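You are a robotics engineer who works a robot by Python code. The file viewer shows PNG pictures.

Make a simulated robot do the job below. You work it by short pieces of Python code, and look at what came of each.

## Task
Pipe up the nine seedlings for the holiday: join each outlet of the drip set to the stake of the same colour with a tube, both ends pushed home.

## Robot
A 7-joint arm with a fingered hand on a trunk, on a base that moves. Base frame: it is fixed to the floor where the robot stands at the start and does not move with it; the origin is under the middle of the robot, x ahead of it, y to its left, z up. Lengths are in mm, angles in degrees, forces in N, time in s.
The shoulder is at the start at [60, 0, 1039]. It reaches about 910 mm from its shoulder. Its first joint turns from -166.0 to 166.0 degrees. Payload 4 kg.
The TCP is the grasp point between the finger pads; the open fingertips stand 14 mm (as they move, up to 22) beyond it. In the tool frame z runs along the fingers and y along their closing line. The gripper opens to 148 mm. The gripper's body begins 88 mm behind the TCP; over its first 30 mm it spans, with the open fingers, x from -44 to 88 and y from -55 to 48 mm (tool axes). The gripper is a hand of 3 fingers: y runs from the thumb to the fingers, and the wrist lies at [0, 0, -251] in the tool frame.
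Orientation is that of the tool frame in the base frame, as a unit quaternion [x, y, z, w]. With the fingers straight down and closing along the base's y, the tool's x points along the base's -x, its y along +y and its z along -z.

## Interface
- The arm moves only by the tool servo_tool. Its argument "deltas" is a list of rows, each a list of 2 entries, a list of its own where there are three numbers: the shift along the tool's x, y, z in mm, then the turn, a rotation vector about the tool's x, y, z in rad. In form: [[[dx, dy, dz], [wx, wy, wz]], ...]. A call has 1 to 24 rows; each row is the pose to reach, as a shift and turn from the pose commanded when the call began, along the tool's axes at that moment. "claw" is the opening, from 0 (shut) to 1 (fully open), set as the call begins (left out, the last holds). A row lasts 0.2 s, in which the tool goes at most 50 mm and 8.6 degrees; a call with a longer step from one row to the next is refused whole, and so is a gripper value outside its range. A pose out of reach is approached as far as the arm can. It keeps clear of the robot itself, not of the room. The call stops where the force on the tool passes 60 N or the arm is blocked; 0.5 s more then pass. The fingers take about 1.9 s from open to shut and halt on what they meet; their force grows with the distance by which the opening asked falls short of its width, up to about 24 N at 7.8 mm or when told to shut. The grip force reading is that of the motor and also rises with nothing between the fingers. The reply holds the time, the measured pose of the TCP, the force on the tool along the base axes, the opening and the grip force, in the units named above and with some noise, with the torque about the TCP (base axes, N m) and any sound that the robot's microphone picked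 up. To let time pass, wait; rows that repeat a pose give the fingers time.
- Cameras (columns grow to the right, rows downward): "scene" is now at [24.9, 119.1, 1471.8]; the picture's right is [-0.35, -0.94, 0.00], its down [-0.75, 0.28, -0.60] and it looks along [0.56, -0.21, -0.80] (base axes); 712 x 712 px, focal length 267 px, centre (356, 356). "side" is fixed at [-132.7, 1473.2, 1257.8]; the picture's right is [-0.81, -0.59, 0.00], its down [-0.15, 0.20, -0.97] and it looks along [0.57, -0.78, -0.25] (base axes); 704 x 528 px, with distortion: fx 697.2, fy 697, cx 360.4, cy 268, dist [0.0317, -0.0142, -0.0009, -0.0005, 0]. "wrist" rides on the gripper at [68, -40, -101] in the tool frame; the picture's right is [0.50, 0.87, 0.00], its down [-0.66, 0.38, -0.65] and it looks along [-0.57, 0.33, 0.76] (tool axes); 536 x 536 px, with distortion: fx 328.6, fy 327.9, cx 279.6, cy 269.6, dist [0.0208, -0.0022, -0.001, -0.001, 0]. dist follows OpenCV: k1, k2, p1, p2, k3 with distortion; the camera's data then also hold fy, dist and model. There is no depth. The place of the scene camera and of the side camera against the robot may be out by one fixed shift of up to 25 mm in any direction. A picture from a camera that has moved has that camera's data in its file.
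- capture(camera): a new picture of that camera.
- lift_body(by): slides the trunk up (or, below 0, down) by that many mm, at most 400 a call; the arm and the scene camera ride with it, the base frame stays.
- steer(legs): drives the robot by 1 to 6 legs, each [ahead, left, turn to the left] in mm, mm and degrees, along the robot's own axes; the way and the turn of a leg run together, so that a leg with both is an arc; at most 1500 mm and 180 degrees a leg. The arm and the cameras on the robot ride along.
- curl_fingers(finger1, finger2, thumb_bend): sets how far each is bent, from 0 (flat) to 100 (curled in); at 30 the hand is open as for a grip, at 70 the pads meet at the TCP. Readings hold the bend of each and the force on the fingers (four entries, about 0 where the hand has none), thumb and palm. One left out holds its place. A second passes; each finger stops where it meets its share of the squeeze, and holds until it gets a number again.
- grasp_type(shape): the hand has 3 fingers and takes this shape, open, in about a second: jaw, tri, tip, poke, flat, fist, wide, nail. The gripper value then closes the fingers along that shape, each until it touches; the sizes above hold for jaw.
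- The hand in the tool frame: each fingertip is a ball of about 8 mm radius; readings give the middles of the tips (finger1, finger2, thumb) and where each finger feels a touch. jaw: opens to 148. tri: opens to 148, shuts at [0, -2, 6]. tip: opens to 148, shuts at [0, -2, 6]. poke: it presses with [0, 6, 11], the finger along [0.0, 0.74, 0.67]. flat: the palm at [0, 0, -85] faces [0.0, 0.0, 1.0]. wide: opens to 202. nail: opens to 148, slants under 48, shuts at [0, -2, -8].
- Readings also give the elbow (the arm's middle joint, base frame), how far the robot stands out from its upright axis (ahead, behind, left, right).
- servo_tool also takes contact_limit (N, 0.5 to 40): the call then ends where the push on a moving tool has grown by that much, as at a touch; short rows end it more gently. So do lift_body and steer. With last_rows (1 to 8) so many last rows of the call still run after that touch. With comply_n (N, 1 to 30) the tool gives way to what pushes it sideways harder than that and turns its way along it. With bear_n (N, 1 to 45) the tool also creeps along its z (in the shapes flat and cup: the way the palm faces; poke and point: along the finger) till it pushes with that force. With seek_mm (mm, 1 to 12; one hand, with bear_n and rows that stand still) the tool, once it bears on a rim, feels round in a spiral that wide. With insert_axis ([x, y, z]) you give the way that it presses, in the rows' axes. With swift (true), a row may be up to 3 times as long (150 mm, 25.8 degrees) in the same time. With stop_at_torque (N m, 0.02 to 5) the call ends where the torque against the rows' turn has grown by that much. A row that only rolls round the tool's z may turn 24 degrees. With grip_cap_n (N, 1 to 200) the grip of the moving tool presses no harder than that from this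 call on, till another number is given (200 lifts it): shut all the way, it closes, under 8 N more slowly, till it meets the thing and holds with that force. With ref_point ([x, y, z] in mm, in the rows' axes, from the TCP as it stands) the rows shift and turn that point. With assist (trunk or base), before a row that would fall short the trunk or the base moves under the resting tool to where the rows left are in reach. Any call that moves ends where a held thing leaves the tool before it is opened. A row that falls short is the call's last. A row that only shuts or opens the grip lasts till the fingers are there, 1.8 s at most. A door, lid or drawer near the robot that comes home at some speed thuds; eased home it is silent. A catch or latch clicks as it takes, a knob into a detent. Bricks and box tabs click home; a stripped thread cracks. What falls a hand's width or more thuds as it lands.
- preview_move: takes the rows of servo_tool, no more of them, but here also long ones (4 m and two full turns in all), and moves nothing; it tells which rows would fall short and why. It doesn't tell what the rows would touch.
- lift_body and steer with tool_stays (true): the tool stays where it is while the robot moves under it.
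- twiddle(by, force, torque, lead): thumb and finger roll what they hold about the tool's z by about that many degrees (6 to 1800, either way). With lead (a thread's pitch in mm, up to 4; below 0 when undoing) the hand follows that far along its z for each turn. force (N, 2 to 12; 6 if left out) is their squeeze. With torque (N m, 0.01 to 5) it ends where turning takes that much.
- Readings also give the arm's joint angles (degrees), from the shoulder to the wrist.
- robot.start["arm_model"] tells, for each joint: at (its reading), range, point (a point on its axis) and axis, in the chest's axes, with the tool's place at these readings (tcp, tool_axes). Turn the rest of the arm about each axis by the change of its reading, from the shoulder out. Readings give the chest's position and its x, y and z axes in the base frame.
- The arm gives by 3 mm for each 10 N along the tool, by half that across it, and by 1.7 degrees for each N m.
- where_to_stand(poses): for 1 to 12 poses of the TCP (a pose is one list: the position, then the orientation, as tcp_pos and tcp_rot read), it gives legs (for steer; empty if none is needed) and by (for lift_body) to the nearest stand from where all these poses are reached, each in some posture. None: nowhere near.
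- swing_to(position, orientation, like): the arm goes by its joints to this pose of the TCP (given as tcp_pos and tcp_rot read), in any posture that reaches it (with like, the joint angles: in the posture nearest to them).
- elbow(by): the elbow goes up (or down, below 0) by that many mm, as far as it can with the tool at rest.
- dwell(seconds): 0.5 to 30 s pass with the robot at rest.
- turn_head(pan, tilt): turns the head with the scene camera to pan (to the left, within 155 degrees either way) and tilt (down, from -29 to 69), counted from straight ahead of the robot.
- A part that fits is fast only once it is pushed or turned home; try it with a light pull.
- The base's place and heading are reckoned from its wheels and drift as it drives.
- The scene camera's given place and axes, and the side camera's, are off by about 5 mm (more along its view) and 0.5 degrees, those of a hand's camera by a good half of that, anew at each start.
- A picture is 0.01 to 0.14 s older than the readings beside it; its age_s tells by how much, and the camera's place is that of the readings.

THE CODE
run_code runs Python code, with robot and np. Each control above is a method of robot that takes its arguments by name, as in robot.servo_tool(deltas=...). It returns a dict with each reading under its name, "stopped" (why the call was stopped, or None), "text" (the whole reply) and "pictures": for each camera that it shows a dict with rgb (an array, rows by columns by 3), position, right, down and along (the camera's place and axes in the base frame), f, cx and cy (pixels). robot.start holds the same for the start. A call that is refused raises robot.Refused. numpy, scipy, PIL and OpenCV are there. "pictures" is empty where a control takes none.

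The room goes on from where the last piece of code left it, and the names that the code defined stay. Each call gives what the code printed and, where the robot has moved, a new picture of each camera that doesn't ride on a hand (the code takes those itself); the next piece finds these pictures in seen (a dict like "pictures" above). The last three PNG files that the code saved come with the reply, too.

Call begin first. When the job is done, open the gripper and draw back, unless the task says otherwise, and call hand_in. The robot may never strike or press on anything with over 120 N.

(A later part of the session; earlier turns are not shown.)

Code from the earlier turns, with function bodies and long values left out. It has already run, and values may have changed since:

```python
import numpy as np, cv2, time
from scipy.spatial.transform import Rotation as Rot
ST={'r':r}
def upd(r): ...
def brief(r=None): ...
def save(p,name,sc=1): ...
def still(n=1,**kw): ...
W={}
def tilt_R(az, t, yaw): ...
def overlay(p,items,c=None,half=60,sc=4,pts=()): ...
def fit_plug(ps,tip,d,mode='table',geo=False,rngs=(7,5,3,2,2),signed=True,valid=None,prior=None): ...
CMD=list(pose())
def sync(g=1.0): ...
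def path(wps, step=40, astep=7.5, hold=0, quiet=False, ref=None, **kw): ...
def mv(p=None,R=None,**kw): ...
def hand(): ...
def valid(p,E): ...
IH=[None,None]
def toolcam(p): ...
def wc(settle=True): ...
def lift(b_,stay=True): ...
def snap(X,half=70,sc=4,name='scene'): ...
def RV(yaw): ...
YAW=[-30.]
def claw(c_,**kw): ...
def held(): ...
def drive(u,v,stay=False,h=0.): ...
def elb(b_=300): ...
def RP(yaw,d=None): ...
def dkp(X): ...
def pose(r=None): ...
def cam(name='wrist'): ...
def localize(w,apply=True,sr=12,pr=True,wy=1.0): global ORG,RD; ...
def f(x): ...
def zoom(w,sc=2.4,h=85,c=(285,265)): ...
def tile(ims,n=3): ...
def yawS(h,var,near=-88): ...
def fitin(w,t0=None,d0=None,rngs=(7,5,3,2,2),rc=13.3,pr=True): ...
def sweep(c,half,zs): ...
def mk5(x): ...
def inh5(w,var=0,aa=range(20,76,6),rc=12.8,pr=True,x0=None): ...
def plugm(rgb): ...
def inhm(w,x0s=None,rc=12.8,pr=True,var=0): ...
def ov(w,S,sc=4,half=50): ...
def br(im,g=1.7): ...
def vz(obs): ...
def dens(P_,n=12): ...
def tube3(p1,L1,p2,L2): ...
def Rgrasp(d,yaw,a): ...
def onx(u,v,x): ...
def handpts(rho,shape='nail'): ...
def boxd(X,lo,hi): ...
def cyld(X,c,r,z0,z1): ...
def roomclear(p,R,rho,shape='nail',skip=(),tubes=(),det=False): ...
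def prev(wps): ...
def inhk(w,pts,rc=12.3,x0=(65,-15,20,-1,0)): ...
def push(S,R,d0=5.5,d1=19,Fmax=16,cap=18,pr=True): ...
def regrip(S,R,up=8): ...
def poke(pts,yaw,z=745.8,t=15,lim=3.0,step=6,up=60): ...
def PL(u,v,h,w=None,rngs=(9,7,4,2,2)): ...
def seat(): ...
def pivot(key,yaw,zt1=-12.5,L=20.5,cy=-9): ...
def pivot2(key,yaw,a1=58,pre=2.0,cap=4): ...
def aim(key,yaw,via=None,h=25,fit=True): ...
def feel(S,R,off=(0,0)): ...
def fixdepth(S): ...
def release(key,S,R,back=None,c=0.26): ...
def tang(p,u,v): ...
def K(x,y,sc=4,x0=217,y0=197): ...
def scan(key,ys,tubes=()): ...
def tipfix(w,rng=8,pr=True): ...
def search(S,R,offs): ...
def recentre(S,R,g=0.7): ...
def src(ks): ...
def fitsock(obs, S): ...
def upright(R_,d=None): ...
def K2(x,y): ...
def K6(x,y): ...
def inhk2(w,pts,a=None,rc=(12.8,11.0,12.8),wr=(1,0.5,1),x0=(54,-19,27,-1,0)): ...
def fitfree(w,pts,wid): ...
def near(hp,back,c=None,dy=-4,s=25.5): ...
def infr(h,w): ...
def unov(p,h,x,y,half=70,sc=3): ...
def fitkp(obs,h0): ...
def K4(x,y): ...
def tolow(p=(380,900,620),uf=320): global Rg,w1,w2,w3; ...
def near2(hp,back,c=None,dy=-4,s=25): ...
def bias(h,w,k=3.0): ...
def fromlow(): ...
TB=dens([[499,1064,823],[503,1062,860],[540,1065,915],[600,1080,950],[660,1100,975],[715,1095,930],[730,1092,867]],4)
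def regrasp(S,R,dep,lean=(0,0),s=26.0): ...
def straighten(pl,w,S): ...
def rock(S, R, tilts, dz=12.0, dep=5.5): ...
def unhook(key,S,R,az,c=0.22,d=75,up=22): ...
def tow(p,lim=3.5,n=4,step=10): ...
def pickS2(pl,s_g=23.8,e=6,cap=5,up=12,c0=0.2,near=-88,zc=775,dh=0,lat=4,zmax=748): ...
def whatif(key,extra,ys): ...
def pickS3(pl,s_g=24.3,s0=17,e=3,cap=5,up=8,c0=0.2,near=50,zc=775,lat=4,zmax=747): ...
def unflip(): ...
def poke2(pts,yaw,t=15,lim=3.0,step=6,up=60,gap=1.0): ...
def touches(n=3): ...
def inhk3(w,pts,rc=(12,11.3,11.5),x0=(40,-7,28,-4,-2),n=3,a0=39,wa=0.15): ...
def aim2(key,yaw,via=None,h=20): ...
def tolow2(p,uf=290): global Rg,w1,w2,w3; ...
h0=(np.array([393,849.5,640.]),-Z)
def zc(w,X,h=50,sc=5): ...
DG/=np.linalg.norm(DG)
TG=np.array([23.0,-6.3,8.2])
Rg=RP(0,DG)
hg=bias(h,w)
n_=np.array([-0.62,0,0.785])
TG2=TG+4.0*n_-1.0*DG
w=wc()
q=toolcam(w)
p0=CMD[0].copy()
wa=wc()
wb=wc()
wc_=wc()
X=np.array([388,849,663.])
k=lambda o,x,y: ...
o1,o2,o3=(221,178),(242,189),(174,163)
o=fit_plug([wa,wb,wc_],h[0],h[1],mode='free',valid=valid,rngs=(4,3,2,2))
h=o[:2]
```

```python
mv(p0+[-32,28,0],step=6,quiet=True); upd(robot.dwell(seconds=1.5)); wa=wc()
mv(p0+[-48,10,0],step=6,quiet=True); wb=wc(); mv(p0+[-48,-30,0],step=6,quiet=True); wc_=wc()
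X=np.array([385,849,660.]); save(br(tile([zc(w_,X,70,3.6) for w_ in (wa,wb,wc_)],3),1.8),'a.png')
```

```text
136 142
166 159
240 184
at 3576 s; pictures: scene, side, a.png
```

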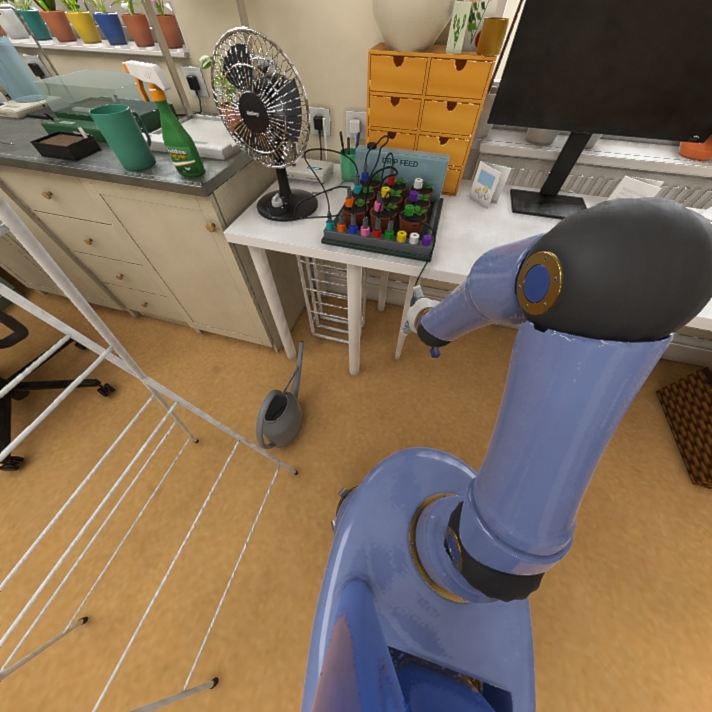

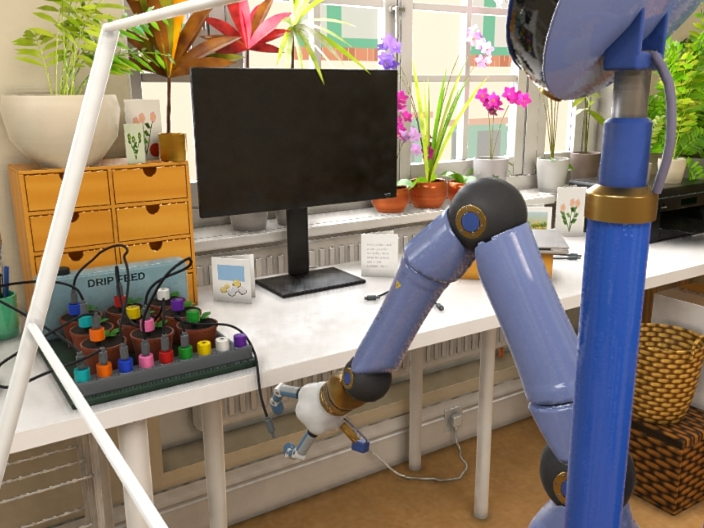

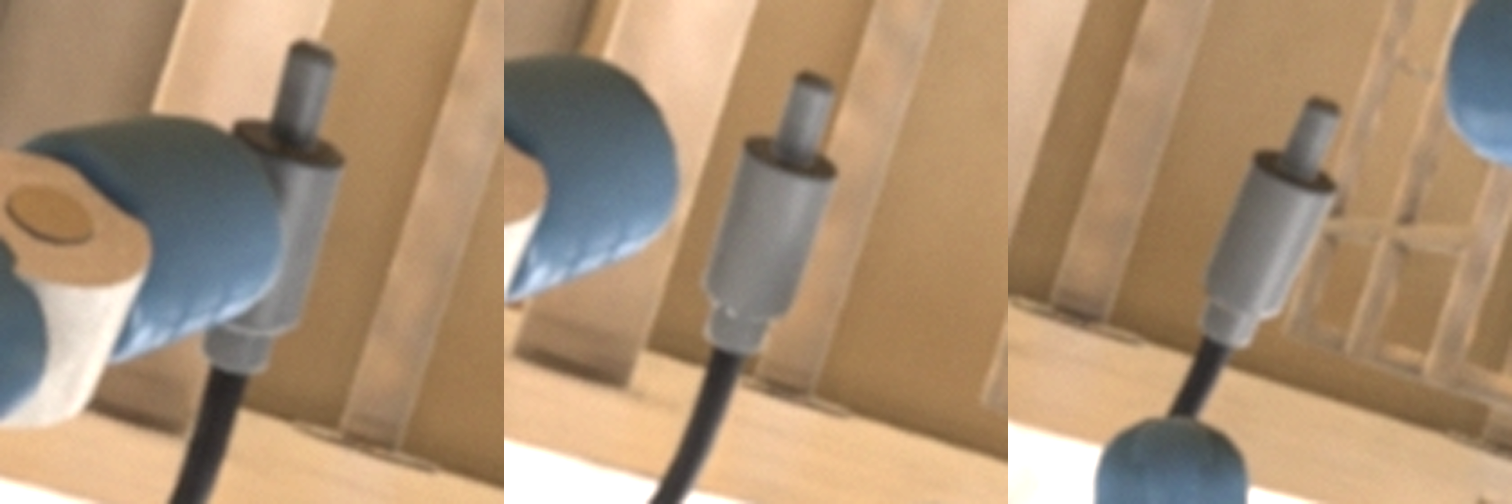

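```python
o1,o2,o3=(136,142),(166,159),(240,184)
h=fitkp([(wa,[(0.3,k(o1,312,48)),(38.6,k(o1,235,360))]),(wb,[(0.3,k(o2,309,79)),(38.6,k(o2,231,339))]),(wc_,[(0.3,k(o3,315,105)),(38.6,k(o3,218,334))])],h0); print(h)
o=fit_plug([wb,wc_],h[0],h[1],mode='free',valid=valid,rngs=(4,3,2,2)); print(o[0],o[1],o[3]); h=o[:2]
i0=tile([overlay(w_,[h],half=60,sc=3) for w_ in (wa,wb,wc_)],3)
def Rfor(d,yaw,dt):
    R0=RV(yaw); v_=R0@dt; ax=np.cross(v_,d); s_=np.linalg.norm(ax)
    return Rot.from_rotvec(ax/s_*np.arctan2(s_,v_@d)).as_matrix()@R0
Rg=Rfor(h[1],0,DG); print(Rg[:,2]); hg=bias(h,wb); TG2=TG+2.0*n_-0.5*DG
a_=Rg@n_
mv(hg[0]-40*a_,Rg,ref=TG2,step=8,astep=4,quiet=True,claw=0.3,contact_limit=3); mv(hg[0]-14*a_,Rg,ref=TG2,step=6,quiet=True,claw=0.26,contact_limit=3)
r=mv(hg[0],Rg,ref=TG2,step=3,quiet=True,contact_limit=3); upd(robot.dwell(seconds=1)); w=wc(); print(infr(hg,w)); hand()
q=toolcam(w); save(br(overlay(q,[(TG2,DG)],c=(285,245),half=75,sc=4),1.6),'a.png'); save(br(i0,1.6),'b.png')
```

```text
kp res [-0.4  0.4 -0.3  0.2  0.1  0.4  0.1  0.8  0.4 -1.   0.2 -1.2 -0. ]
(array([377.71, 847.2 , 637.56]), array([-0.43, -0.12, -0.89]))
[378.49 847.66 637.51] [-0.44 -0.11 -0.89] (0.26, [93, 65])
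[ 0.42  0.03 -0.91]
(array([21.61, -6.65,  9.1 ]), array([ 0.78, -0.1 ,  0.62]))
  tips [[23.9, 13.9, -8.2], [-23.5, 13.8, -7.9], [-0.2, -27.4, -7.4]] ff [0.0, 0.1, 0.1, 0.0, 0.0, 0.0] gf 0.0 touch None F [0.05 0.13 0.3 ]
at 3582 s; pictures: scene, side, a.png, b.png
```

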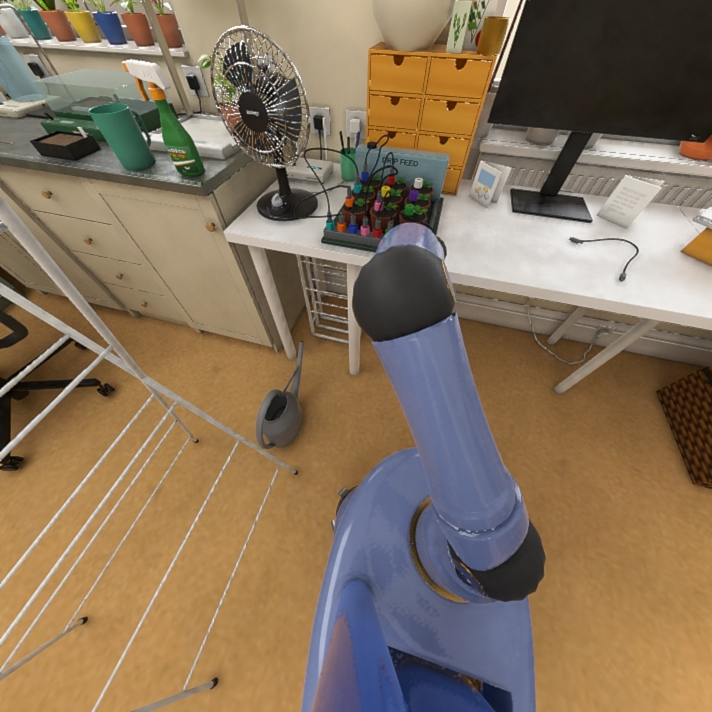

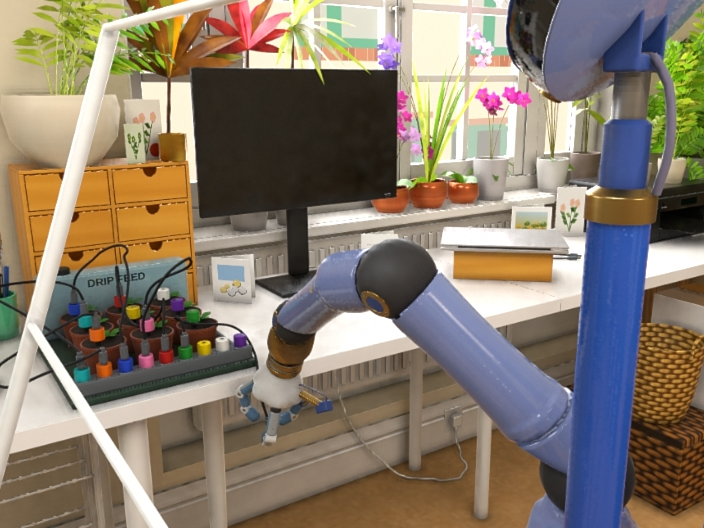

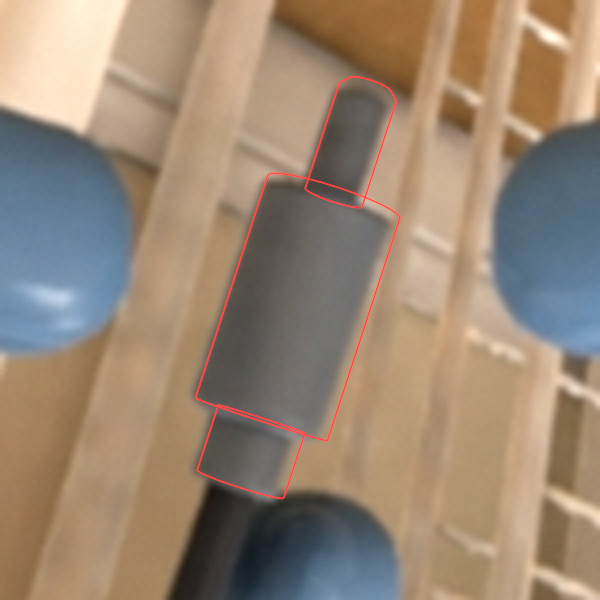

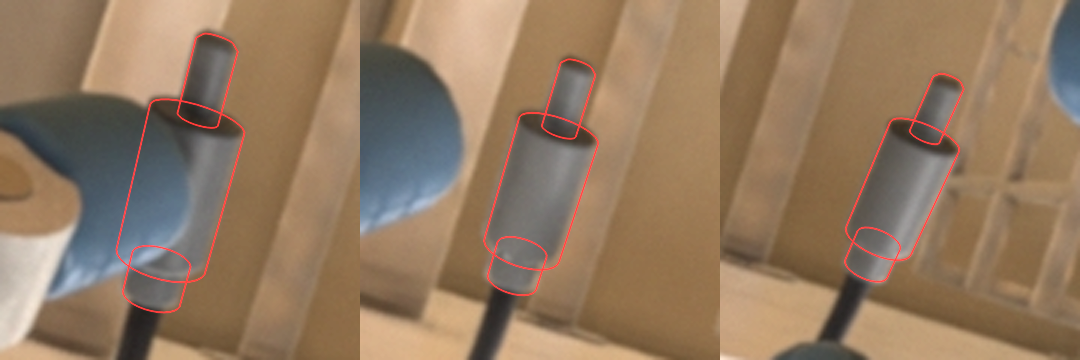

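```python
r=mv(hg[0]+2.5*a_+0.4*Rg[:,1]*-1,Rg,ref=TG2,step=2,quiet=True,contact_limit=3); ims=[zoom(wc(),3,75,(285,245))]
still(10,claw=0,grip_cap_n=4); hand(); ims.append(zoom(cam('wrist'),3,75,(285,245)))
if held():
    still(4,claw=0,grip_cap_n=8); hand(); ims.append(zoom(cam('wrist'),3,75,(285,245)))
    still(4,claw=0,grip_cap_n=11); hand()
w=wc(); save(br(tile(ims,3),1.6),'a.png'); save(br(zoom(w,4,75,(285,245)),1.6),'b.png')
```

```text
tips [[9.0, 6.0, -8.3], [-12.1, 5.8, -8.6], [-0.2, -15.2, -9.0]] ff [0.6, 3.1, 0.0, 0.1, 2.7, 0.0] gf 2.6 touch [[7.2, -1.1, -1.3], [-7.9, 2.0, -8.0], [-1.4, -9.5, -6.2]] F [1.72 0.29 0.5 ]
  tips [[7.7, 4.9, -8.7], [-9.0, 7.2, -9.3], [-0.7, -14.4, -7.8]] ff [3.8, 4.7, 0.0, 0.0, 4.2, 0.0] gf 5.8 touch [[4.7, -0.7, -3.3], [-7.1, 3.1, -7.8], [-1.0, -8.3, -4.7]] F [ 0.02 -0.32  0.7 ]
  tips [[7.7, 4.9, -8.7], [-9.0, 7.2, -9.3], [-0.8, -14.1, -7.9]] ff [5.7, 6.7, 0.0, 0.0, 6.9, 0.0] gf 8.4 touch [[4.8, 0.3, -2.9], [-7.6, 2.6, -6.6], [-1.1, -8.5, -5.1]] F [ 0.84 -0.19  0.1 ]
at 3589 s; pictures: scene, side, a.png, b.png
```

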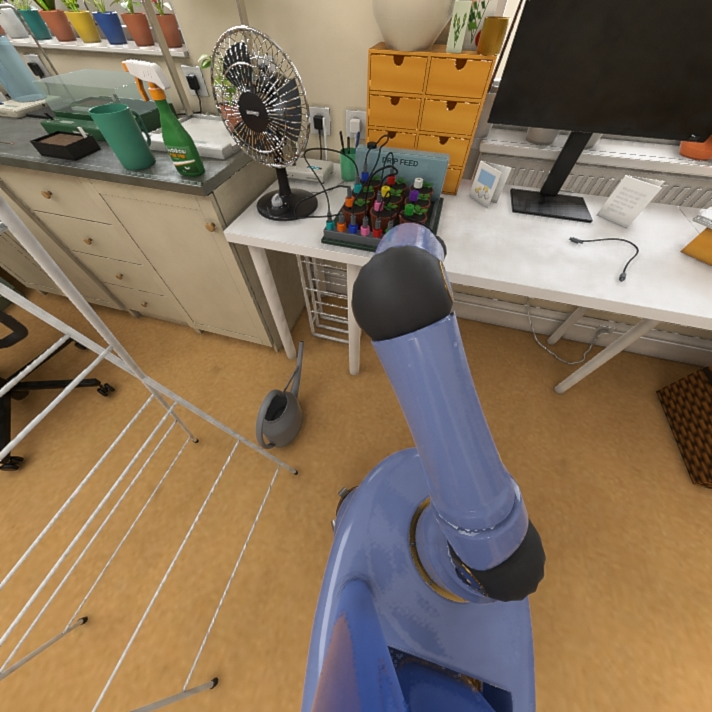

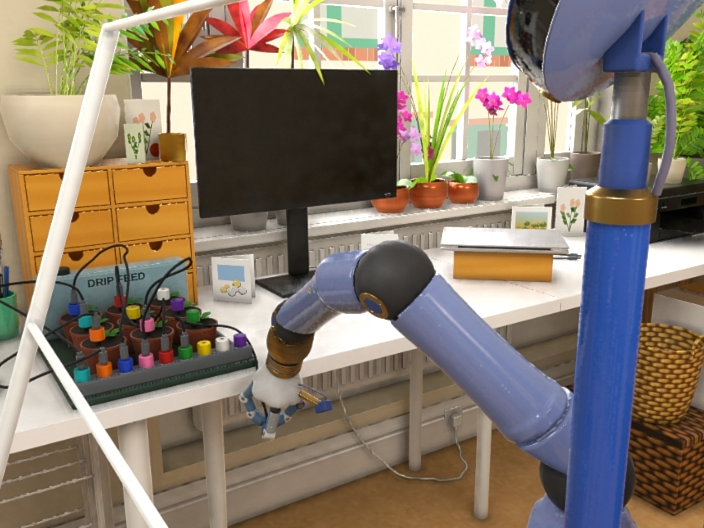

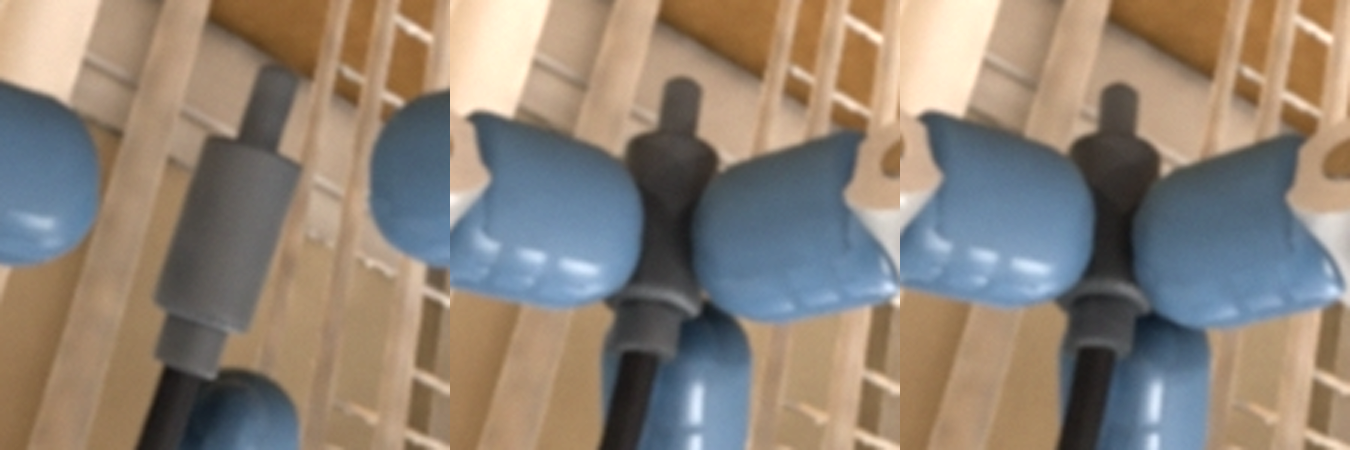

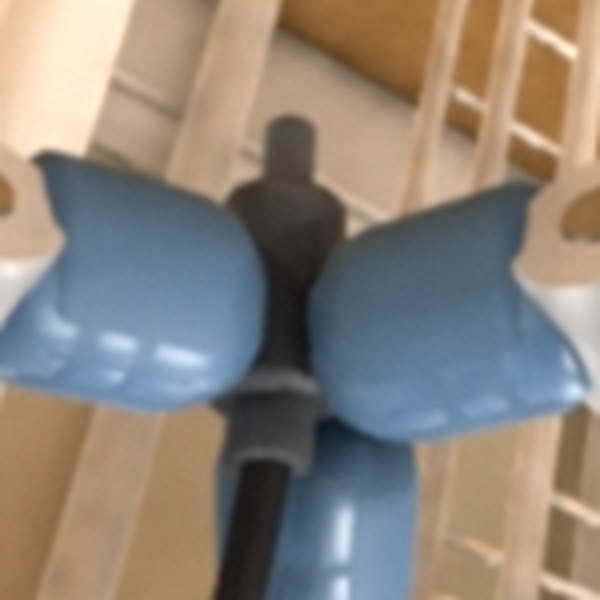

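```python
im0=inhk3(w,[(0.5,K4(290,130)),(32.3,K4(270,398)),(38.6,K4(265,461))],rc=(12.5,12,12.5),x0=(60,-25,30,-2,0),a0=62,wa=0.1)
save(br(im0,1.6),'b.png'); scan('s_green',[-60,-30,0,20,40,60,80,100],tubes=[TB])
```

```text
inhand tip [ 8.   -6.77 22.  ] d [ 0.35 -0.13  0.93] x [ 68.05 -20.98  31.99  -3.46   2.22] res [ 0.  -0.1 -0.1  0.3  0.  -0.2  0.3 -1.  -0.5 -0.6  1.2  0.4  0.6] s [30.1 36.8 29.8] r [13.  10.4 11.6] dist 140.9
[(-60, 6.9, 'plugs_pink', 8, -2.8), (-30, 30.4, 'plugo_green', 5, 24.1), (0, 25.1, 'plugo_green', 5, 13.3), (20, 30.8, 'plugo_green', 5, 21.0), (40, 40.5, 'plugs_pink', 19, 30.4), (60, 40.4, 'plugs_pink', 19, 28.9), (80, 35.4, 's_purple', 31, 27.6), (100, 31.7, 's_purple', 32, 23.9)]
at 3591 s; pictures: scene, side, b.png
```

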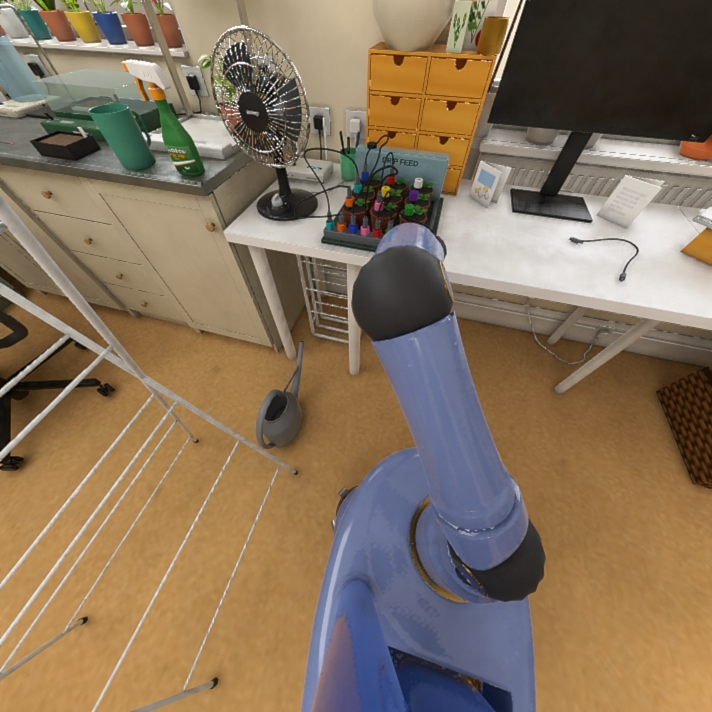

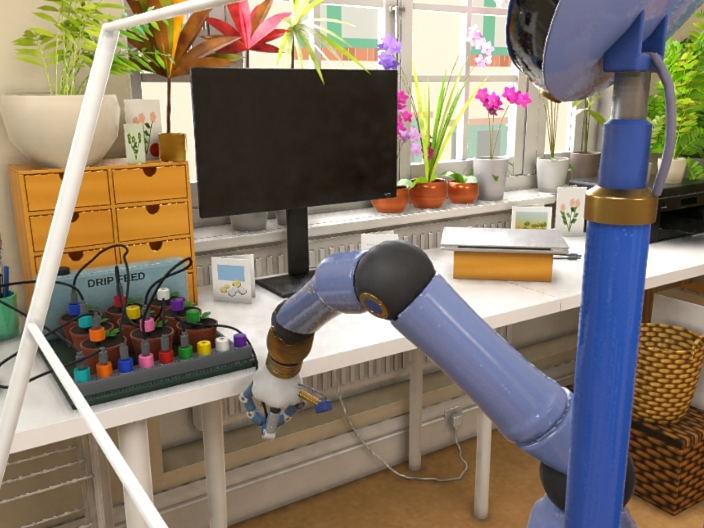

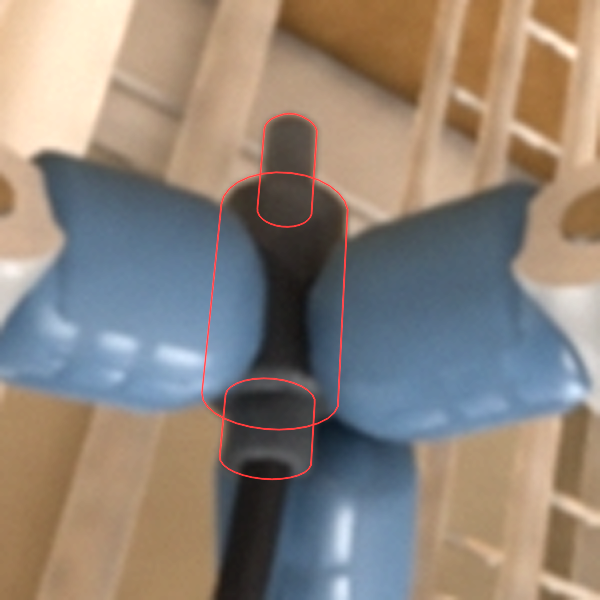

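```python
still(1,claw=0,grip_cap_n=7)
p=CMD[0].copy()
r=path([(p+[-22,0,15],Rg),([345,850,790],tilt_R(185,20,0)),([370,840,880],tilt_R(185,15,10))],step=15,astep=4,quiet=True); hand(); YAW[0]=10
lift(250,stay=True); drive(10,760,stay=True); elb(100); hand()
w=wc(); localize(w,sr=18); save(snap(np.array([480,880,860.]),110,3,'side'),'a.png'); save(w,'b.png',1.2)
```

```text
tips [[8.5, 4.0, -9.5], [-9.0, 7.2, -9.3], [-0.8, -14.1, -7.9]] ff [3.7, 5.2, 0.1, 0.1, 5.1, 0.1] gf 5.4 touch [[4.8, -0.4, -3.6], [-7.7, 2.5, -8.2], [0.1, -9.1, -6.5]] F [ 0.05 -0.63 -0.9 ]
t 3600.1 pos [371.26 840.33 879.71] F [ 0.79 -0.32 -0.4 ] w 8.8 gf 5.1 q [-54, 45, -55, 96, -132, -47, 64] stop None 
base (array([ 12.29, 766.6 ]), 0.8734766087187893) None
t 3606.7 pos [368.27 842.54 879.91] F [-0.27  0.64 -0.8 ] w 8.7 gf 5.7 q [-110, 10, -97, 146, -158, -22, 75] stop None 
  tips [[8.5, 4.0, -9.5], [-10.3, 6.8, -7.5], [-0.8, -14.1, -7.9]] ff [3.3, 5.4, 0.0, 0.0, 5.1, 0.0] gf 5.7 touch [[3.0, -0.6, -4.0], [-7.2, 2.2, -7.3], [-1.0, -8.7, -6.0]] F [-0.27  0.64 -0.8 ]
no holes
at 3607 s; pictures: scene, side, a.png, b.png
```

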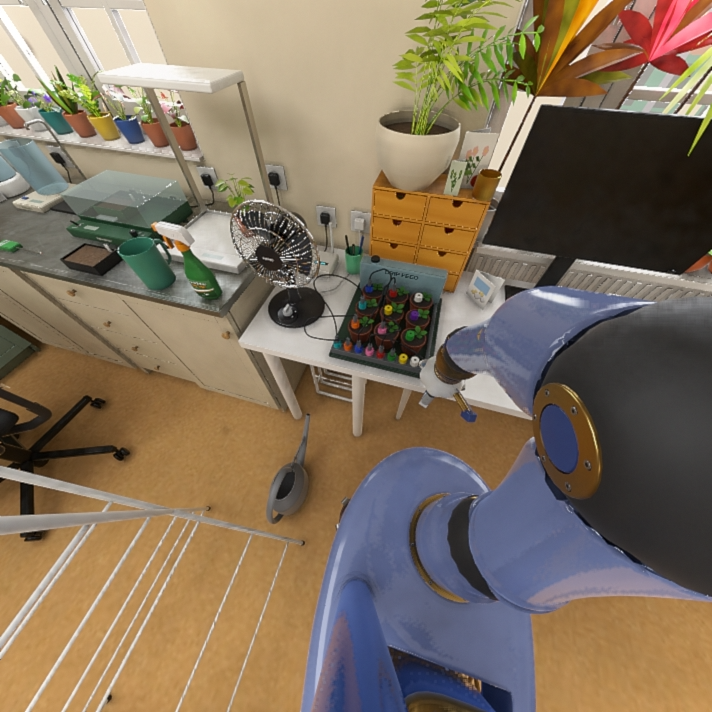

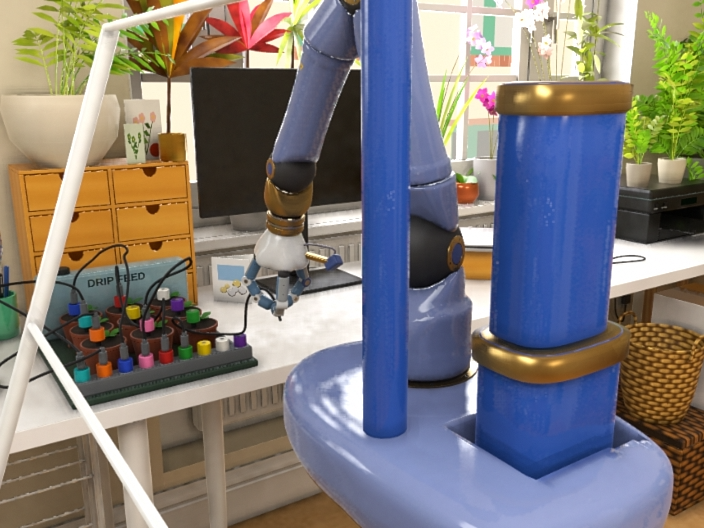

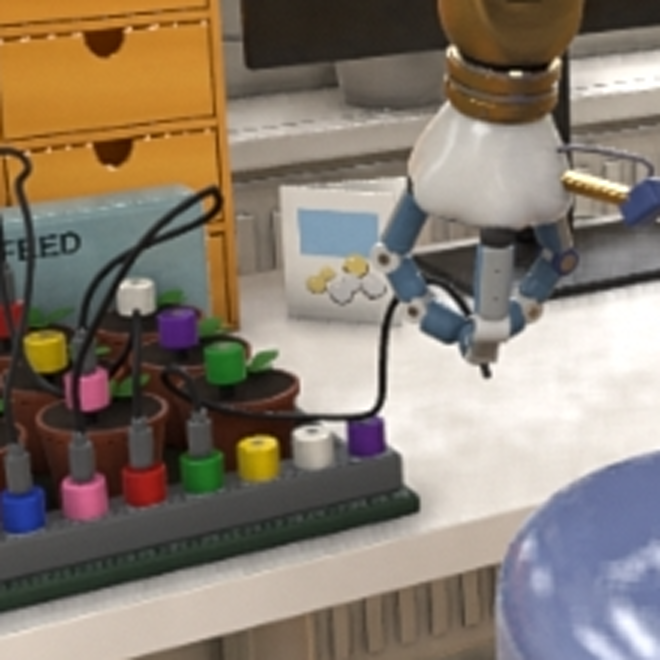

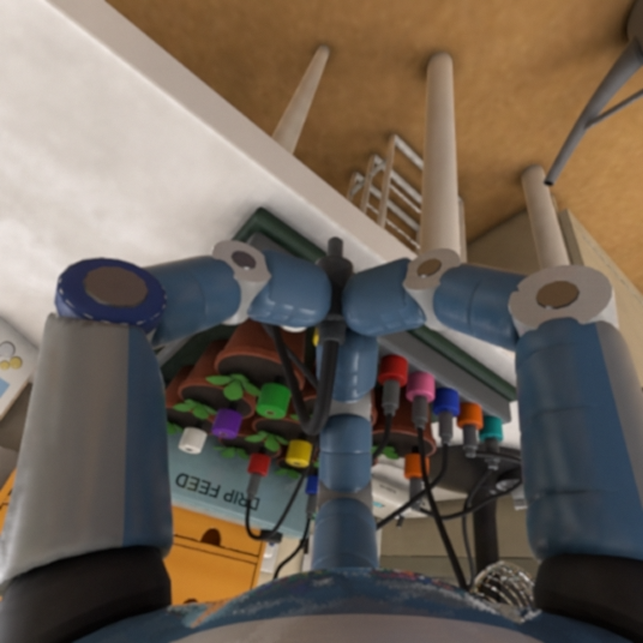

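```python
def unflip(rem=8):
    p,R=pose(); wr=p-251*R[:,2]; el=dkp(ST['r']['elbow']); f=(wr-el)/np.linalg.norm(wr-el)
    for i in range(3):
        q=np.array(ST['r']['joint angles'],float)
        if abs(q[5])<=rem+2: break
        Rc=CMD[1]; el=dkp(ST['r']['elbow']); f=(wr-el)/np.linalg.norm(wr-el); ax=np.cross(Rc[:,2],f); ax/=np.linalg.norm(ax)
        Rn=Rot.from_rotvec(ax*np.radians(abs(q[5])-rem)).as_matrix()@Rc
        r=mv(wr,Rn,ref=[0,0,-251],step=30,astep=4)
    r=ST['r']; q=np.array(r['joint angles'],float)
    q2=q.copy(); q2[4]+=180 if q[4]<0 else -180; q2[5]=-q[5]; q2[6]+=180 if q[6]<0 else -180
    r=upd(robot.swing_to(position=list(r['tcp_pos']),orientation=list(r['tcp_rot']),like=q2.tolist())); sync(); brief(r)
    mv(wr,R,ref=[0,0,-251],step=30,astep=4)
mv([400,820,910],step=15,quiet=True); unflip(); hand()
```

```text
t 3610.2 pos [482.23 800.86 951.11] F [ 0.62 -0.17 -0.3 ] w 8.7 gf 4.9 q [-106, 13, -103, 140, -138, -9, 50] stop None 
Traceback (most recent call last):
  File "code403", line 13, in <module>
    mv([400,820,910],step=15,quiet=True); unflip(); hand()
                                          ~~~~~~^^
  File "code403", line 11, in unflip
    r=upd(robot.swing_to(position=list(r['tcp_pos']),orientation=list(r['tcp_rot']),like=q2.tolist())); sync(); brief(r)
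          ~~~~~~~~~~~~~~^^^^^^^^^^^^^^^^^^^^^^^^^^^^^^^^^^^^^^^^^^^^^^^^^^^^^^^^^^^^^^^^^^^^^^^^^^^^^
Refused: it found no way there; nothing moved
at 3610 s; pictures: scene, side
```

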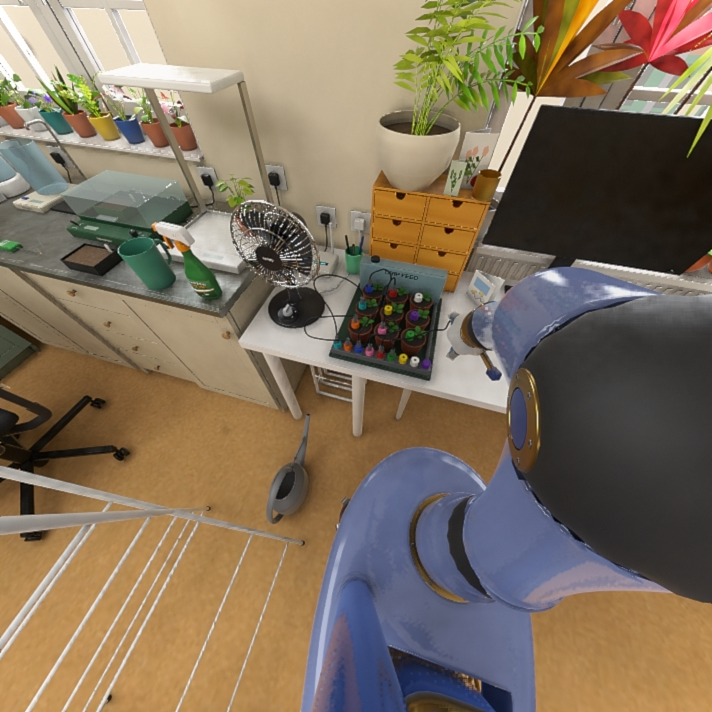

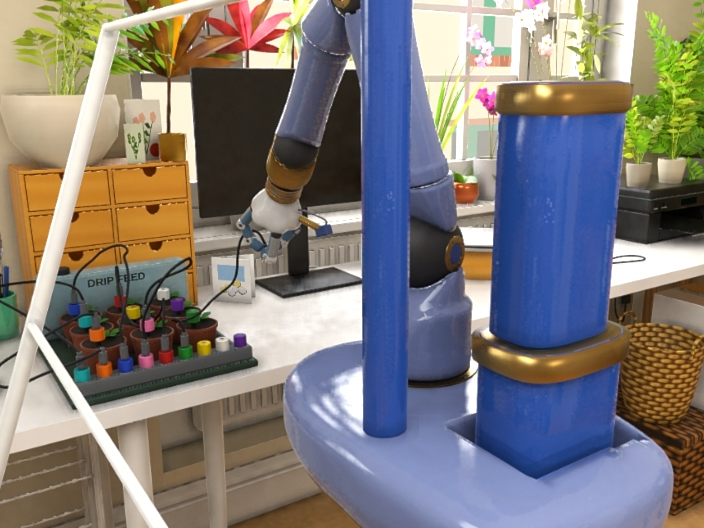

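```python
def unflip2(rho=13):
    p,R=pose(); wr=p-251*R[:,2]; el=dkp(ST['r']['elbow']); f=(wr-el)/np.linalg.norm(wr-el)
    z=R[:,2]; e1=z-f*(z@f); r0=np.arcsin(np.linalg.norm(e1)); e1/=np.linalg.norm(e1); e2=np.cross(f,e1)
    Ral=Rot.from_rotvec(-np.cross(f,e1)*r0).as_matrix()@R
    RR=lambda r_,ph:Rot.from_rotvec(np.cross(f,np.cos(np.radians(ph))*e1+np.sin(np.radians(ph))*e2)*np.radians(r_)).as_matrix()@Ral
    Q=lambda:np.array(ST['r']['joint angles'],float)
    r=mv(wr,RR(rho,180),ref=[0,0,-251],step=30,astep=4,quiet=True); q0=Q(); print(q0.round())
    r=mv(wr,RR(rho,150),ref=[0,0,-251],step=30,astep=3,quiet=True); q1=Q(); print(q1.round())
    want=1 if q0[4]<0 else -1
    phs=range(120,-1,-30) if (q1[4]-q0[4])*want>0 else range(180,361,30)
    r=path([(wr,RR(rho,ph)) for ph in phs],ref=[0,0,-251],step=30,astep=3,quiet=True); print(Q().round())
unflip2(); hand()
```

```text
[-120.    6. -114.  140. -147.   23.   55.]
[-125.    4. -118.  140. -161.   22.   67.]
[-104.   16. -102.  140. -124.  -10.   36.]
  tips [[7.4, 3.2, -8.5], [-10.5, 8.2, -7.8], [-0.8, -14.1, -7.9]] ff [3.2, 5.8, 0.0, 0.0, 5.6, 0.0] gf 5.1 touch [[3.4, 0.3, -2.6], [-8.6, 1.8, -4.9], [-1.6, -9.3, -5.6]] F [0.34 0.47 0.  ]
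at 3618 s; pictures: scene, side
```

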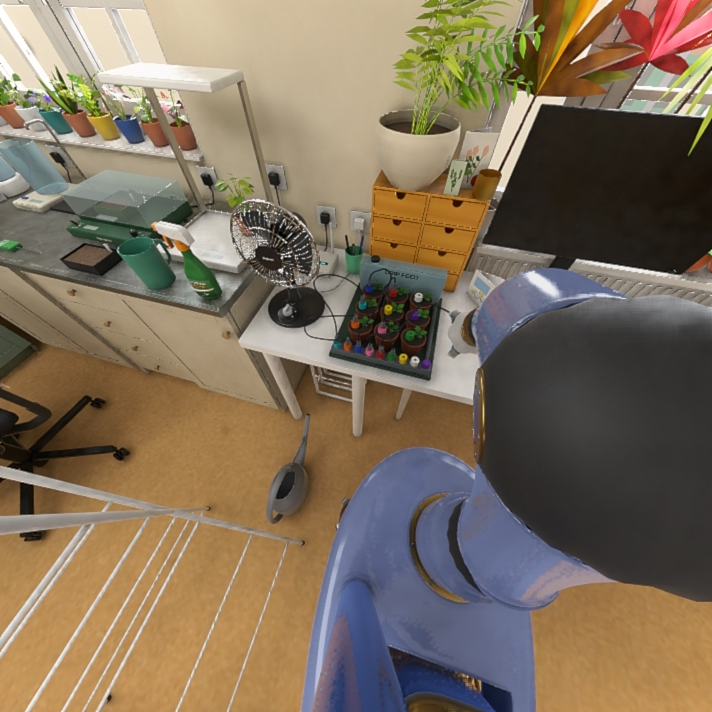

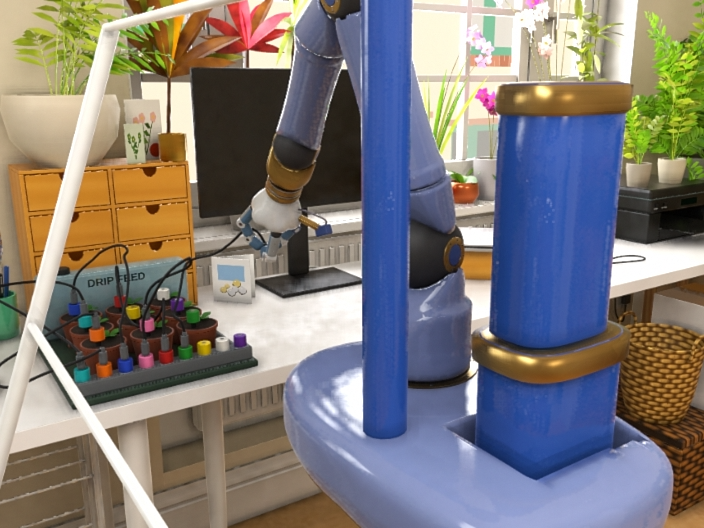

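```python
R=RP(30); YAW[0]=30
r=path([([540,850,915],R),([555,905,875],R)],ref=IH[0],step=20,astep=5)
w=wc(); localize(w,sr=18); w=wc(); localize(w); hand()
save(snap(np.array([520,900,880.]),110,3,'side'),'a.png'); save(w,'b.png',1.2); save(br(zoom(w,4,75,(285,245)),1.8),'c.png')
```

```text
t 3620.5 pos [552.24 906.59 898.71] F [-0.93  0.15 -0.1 ] w 7.3 gf 4.7 q [-51, 34, -54, 110, -118, -50, 23] stop None 
loc n 2 shift [ 3.02 -2.34  0.24 -0.5 ] res 0.21
loc n 2 shift [ 0.09 -0.51  0.18 -0.17] res 0.1
  tips [[7.4, 3.2, -8.5], [-10.5, 8.2, -7.8], [0.4, -13.7, -7.8]] ff [2.9, 5.8, 0.0, 0.0, 5.5, 0.1] gf 4.9 touch [[1.8, 0.5, -3.0], [-8.1, 2.9, -4.9], [-2.1, -8.3, -6.4]] F [ 0.42  0.29 -0.4 ]
at 3622 s; pictures: scene, side, a.png, b.png, c.png
```

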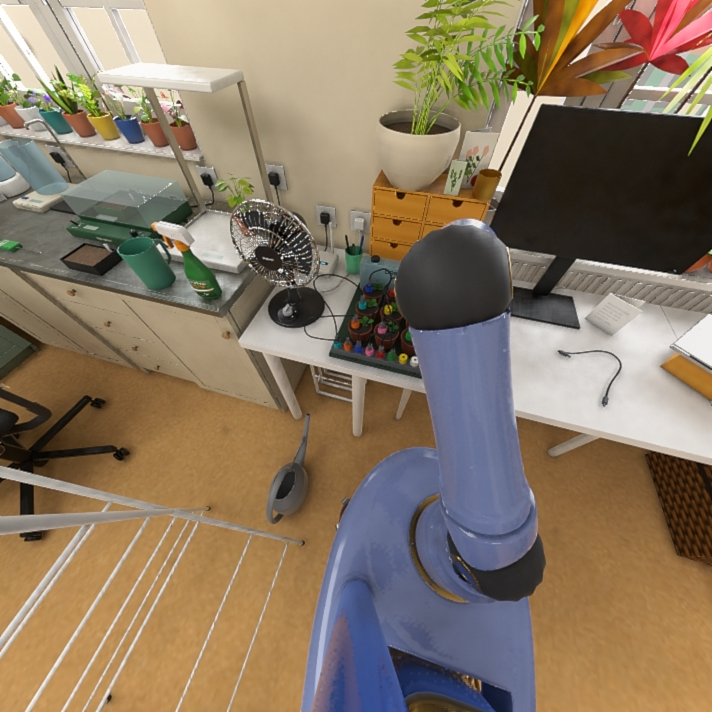

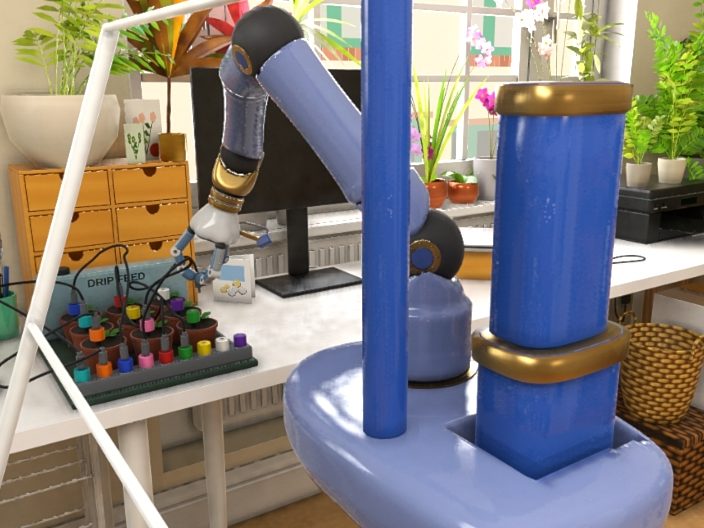

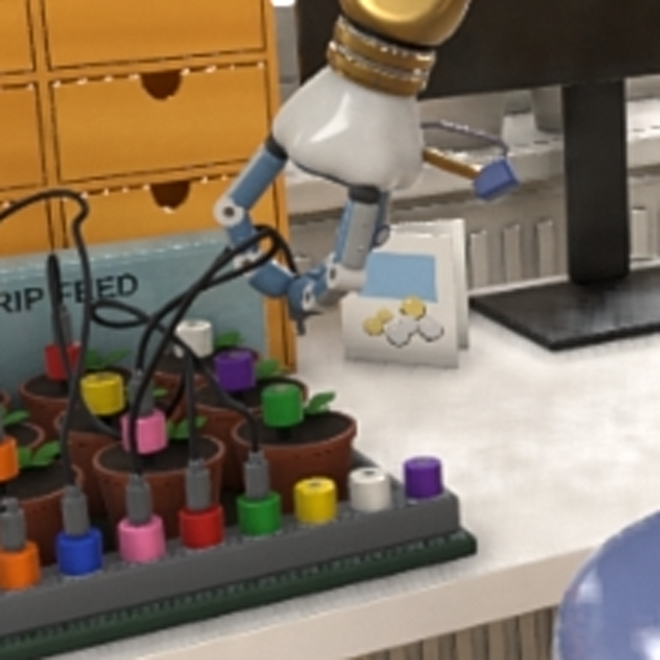

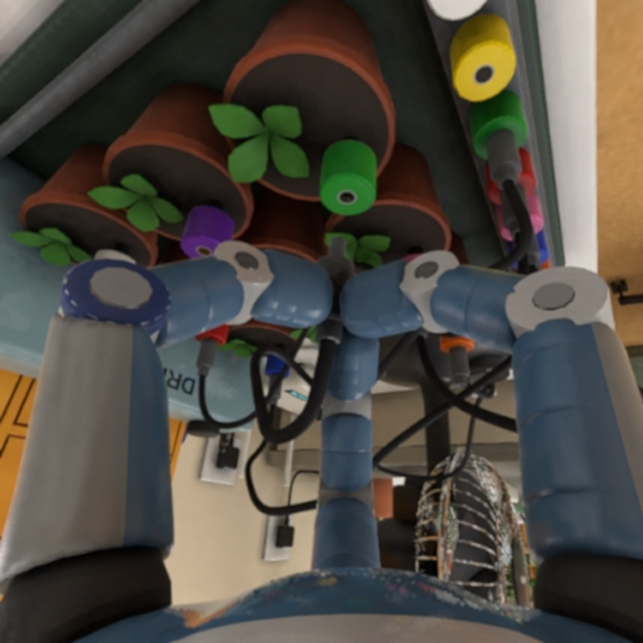

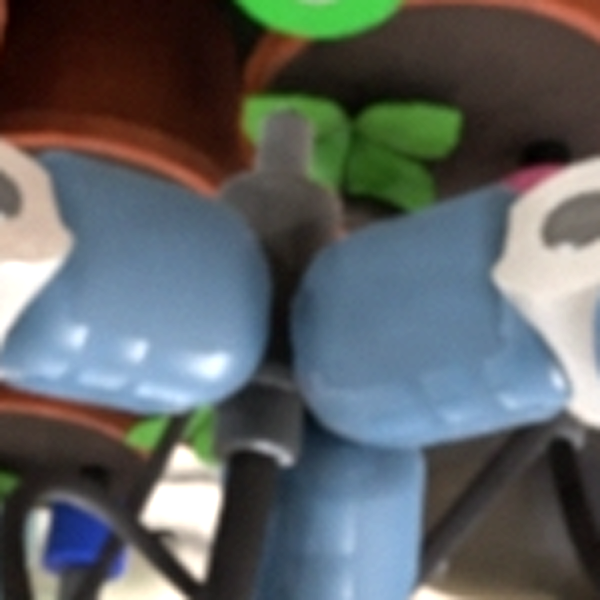

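```python
hand()
print(IH)
z_=br(zoom(w,4,75,(285,245)),1.8)
save(z_,'a.png')
x_=inhk3(w,[(0.5,K4(288,124)),(32.3,K4(262,392)),(38.6,K4(257,455))],rc=(12.5,12,12.5),x0=(68,-21,32,-3,2),a0=66,wa=0.1)
print(IH)
```

```text
tips [[7.4, 3.2, -8.5], [-10.5, 8.2, -7.8], [0.4, -13.7, -7.8]] ff [2.9, 5.8, 0.0, 0.0, 5.5, 0.1] gf 4.9 touch [[1.8, 0.5, -3.0], [-8.1, 2.9, -4.9], [-2.1, -8.3, -6.4]] F [ 0.42  0.29 -0.4 ]
[array([ 8.  , -6.77, 22.  ]), array([ 0.35, -0.13,  0.93])]
inhand tip [ 7.47 -6.74 24.  ] d [ 0.38 -0.13  0.92] x [ 66.21 -19.41  33.49  -3.87   4.61] res [-0.   0.1  0.1  0.3 -0.1 -0.4  0.7 -0.7  0.   1.   0.6  0.2  0. ] s [31.1 37.9 30.9] r [13.7 10.9 12.6] dist 142.9
[array([ 7.47, -6.74, 24.  ]), array([ 0.38, -0.13,  0.92])]
at 3623 s; pictures: scene, side, a.png
```

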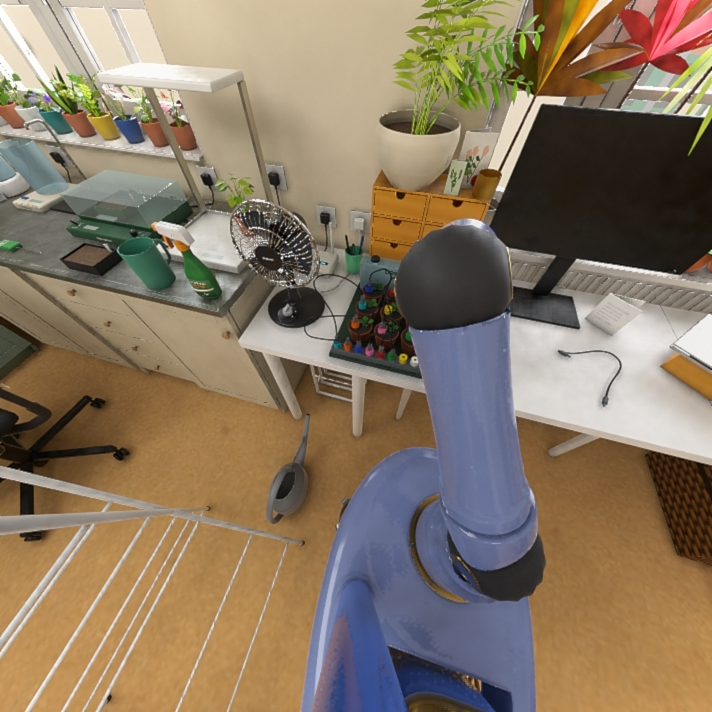

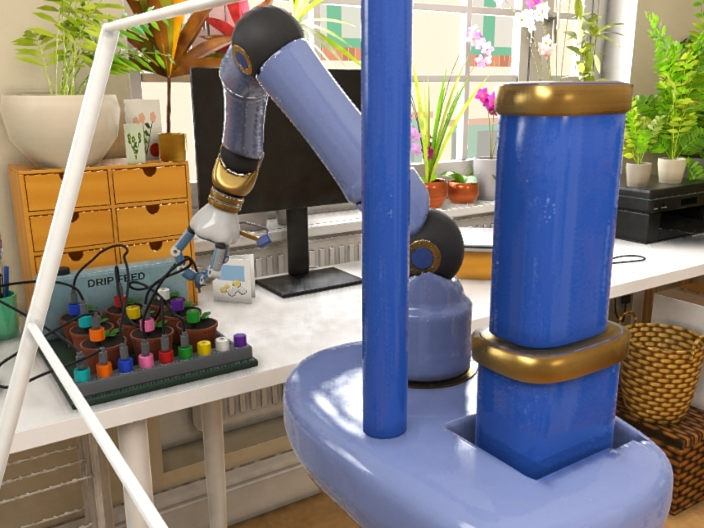

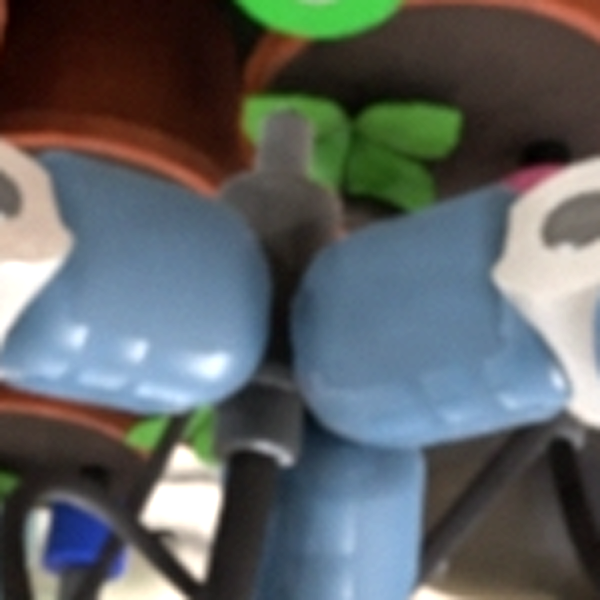

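```python
S,R,im=aim2('s_green',30)
save(im,'a.png'); save(br(W['i']['rgb'],1.4),'b.png',1.4)
```

```text
clear (36.4, 'plugo_green', 5)
loc n 2 shift [ 0.75 -0.23 -0.57 -0.11] res 0.09
loc n 3 shift [-0.73  0.37 -0.44  0.31] res 0.6
  tips [[7.4, 3.2, -8.5], [-10.5, 8.2, -7.8], [0.4, -13.7, -7.8]] ff [2.7, 5.7, 0.0, 0.1, 5.5, 0.0] gf 4.9 touch [[1.8, 0.4, -3.1], [-8.5, 1.7, -4.3], [-2.5, -7.7, -6.1]] F [-0.41  0.69 -0.5 ]
at 3627 s; pictures: scene, side, a.png, b.png
```

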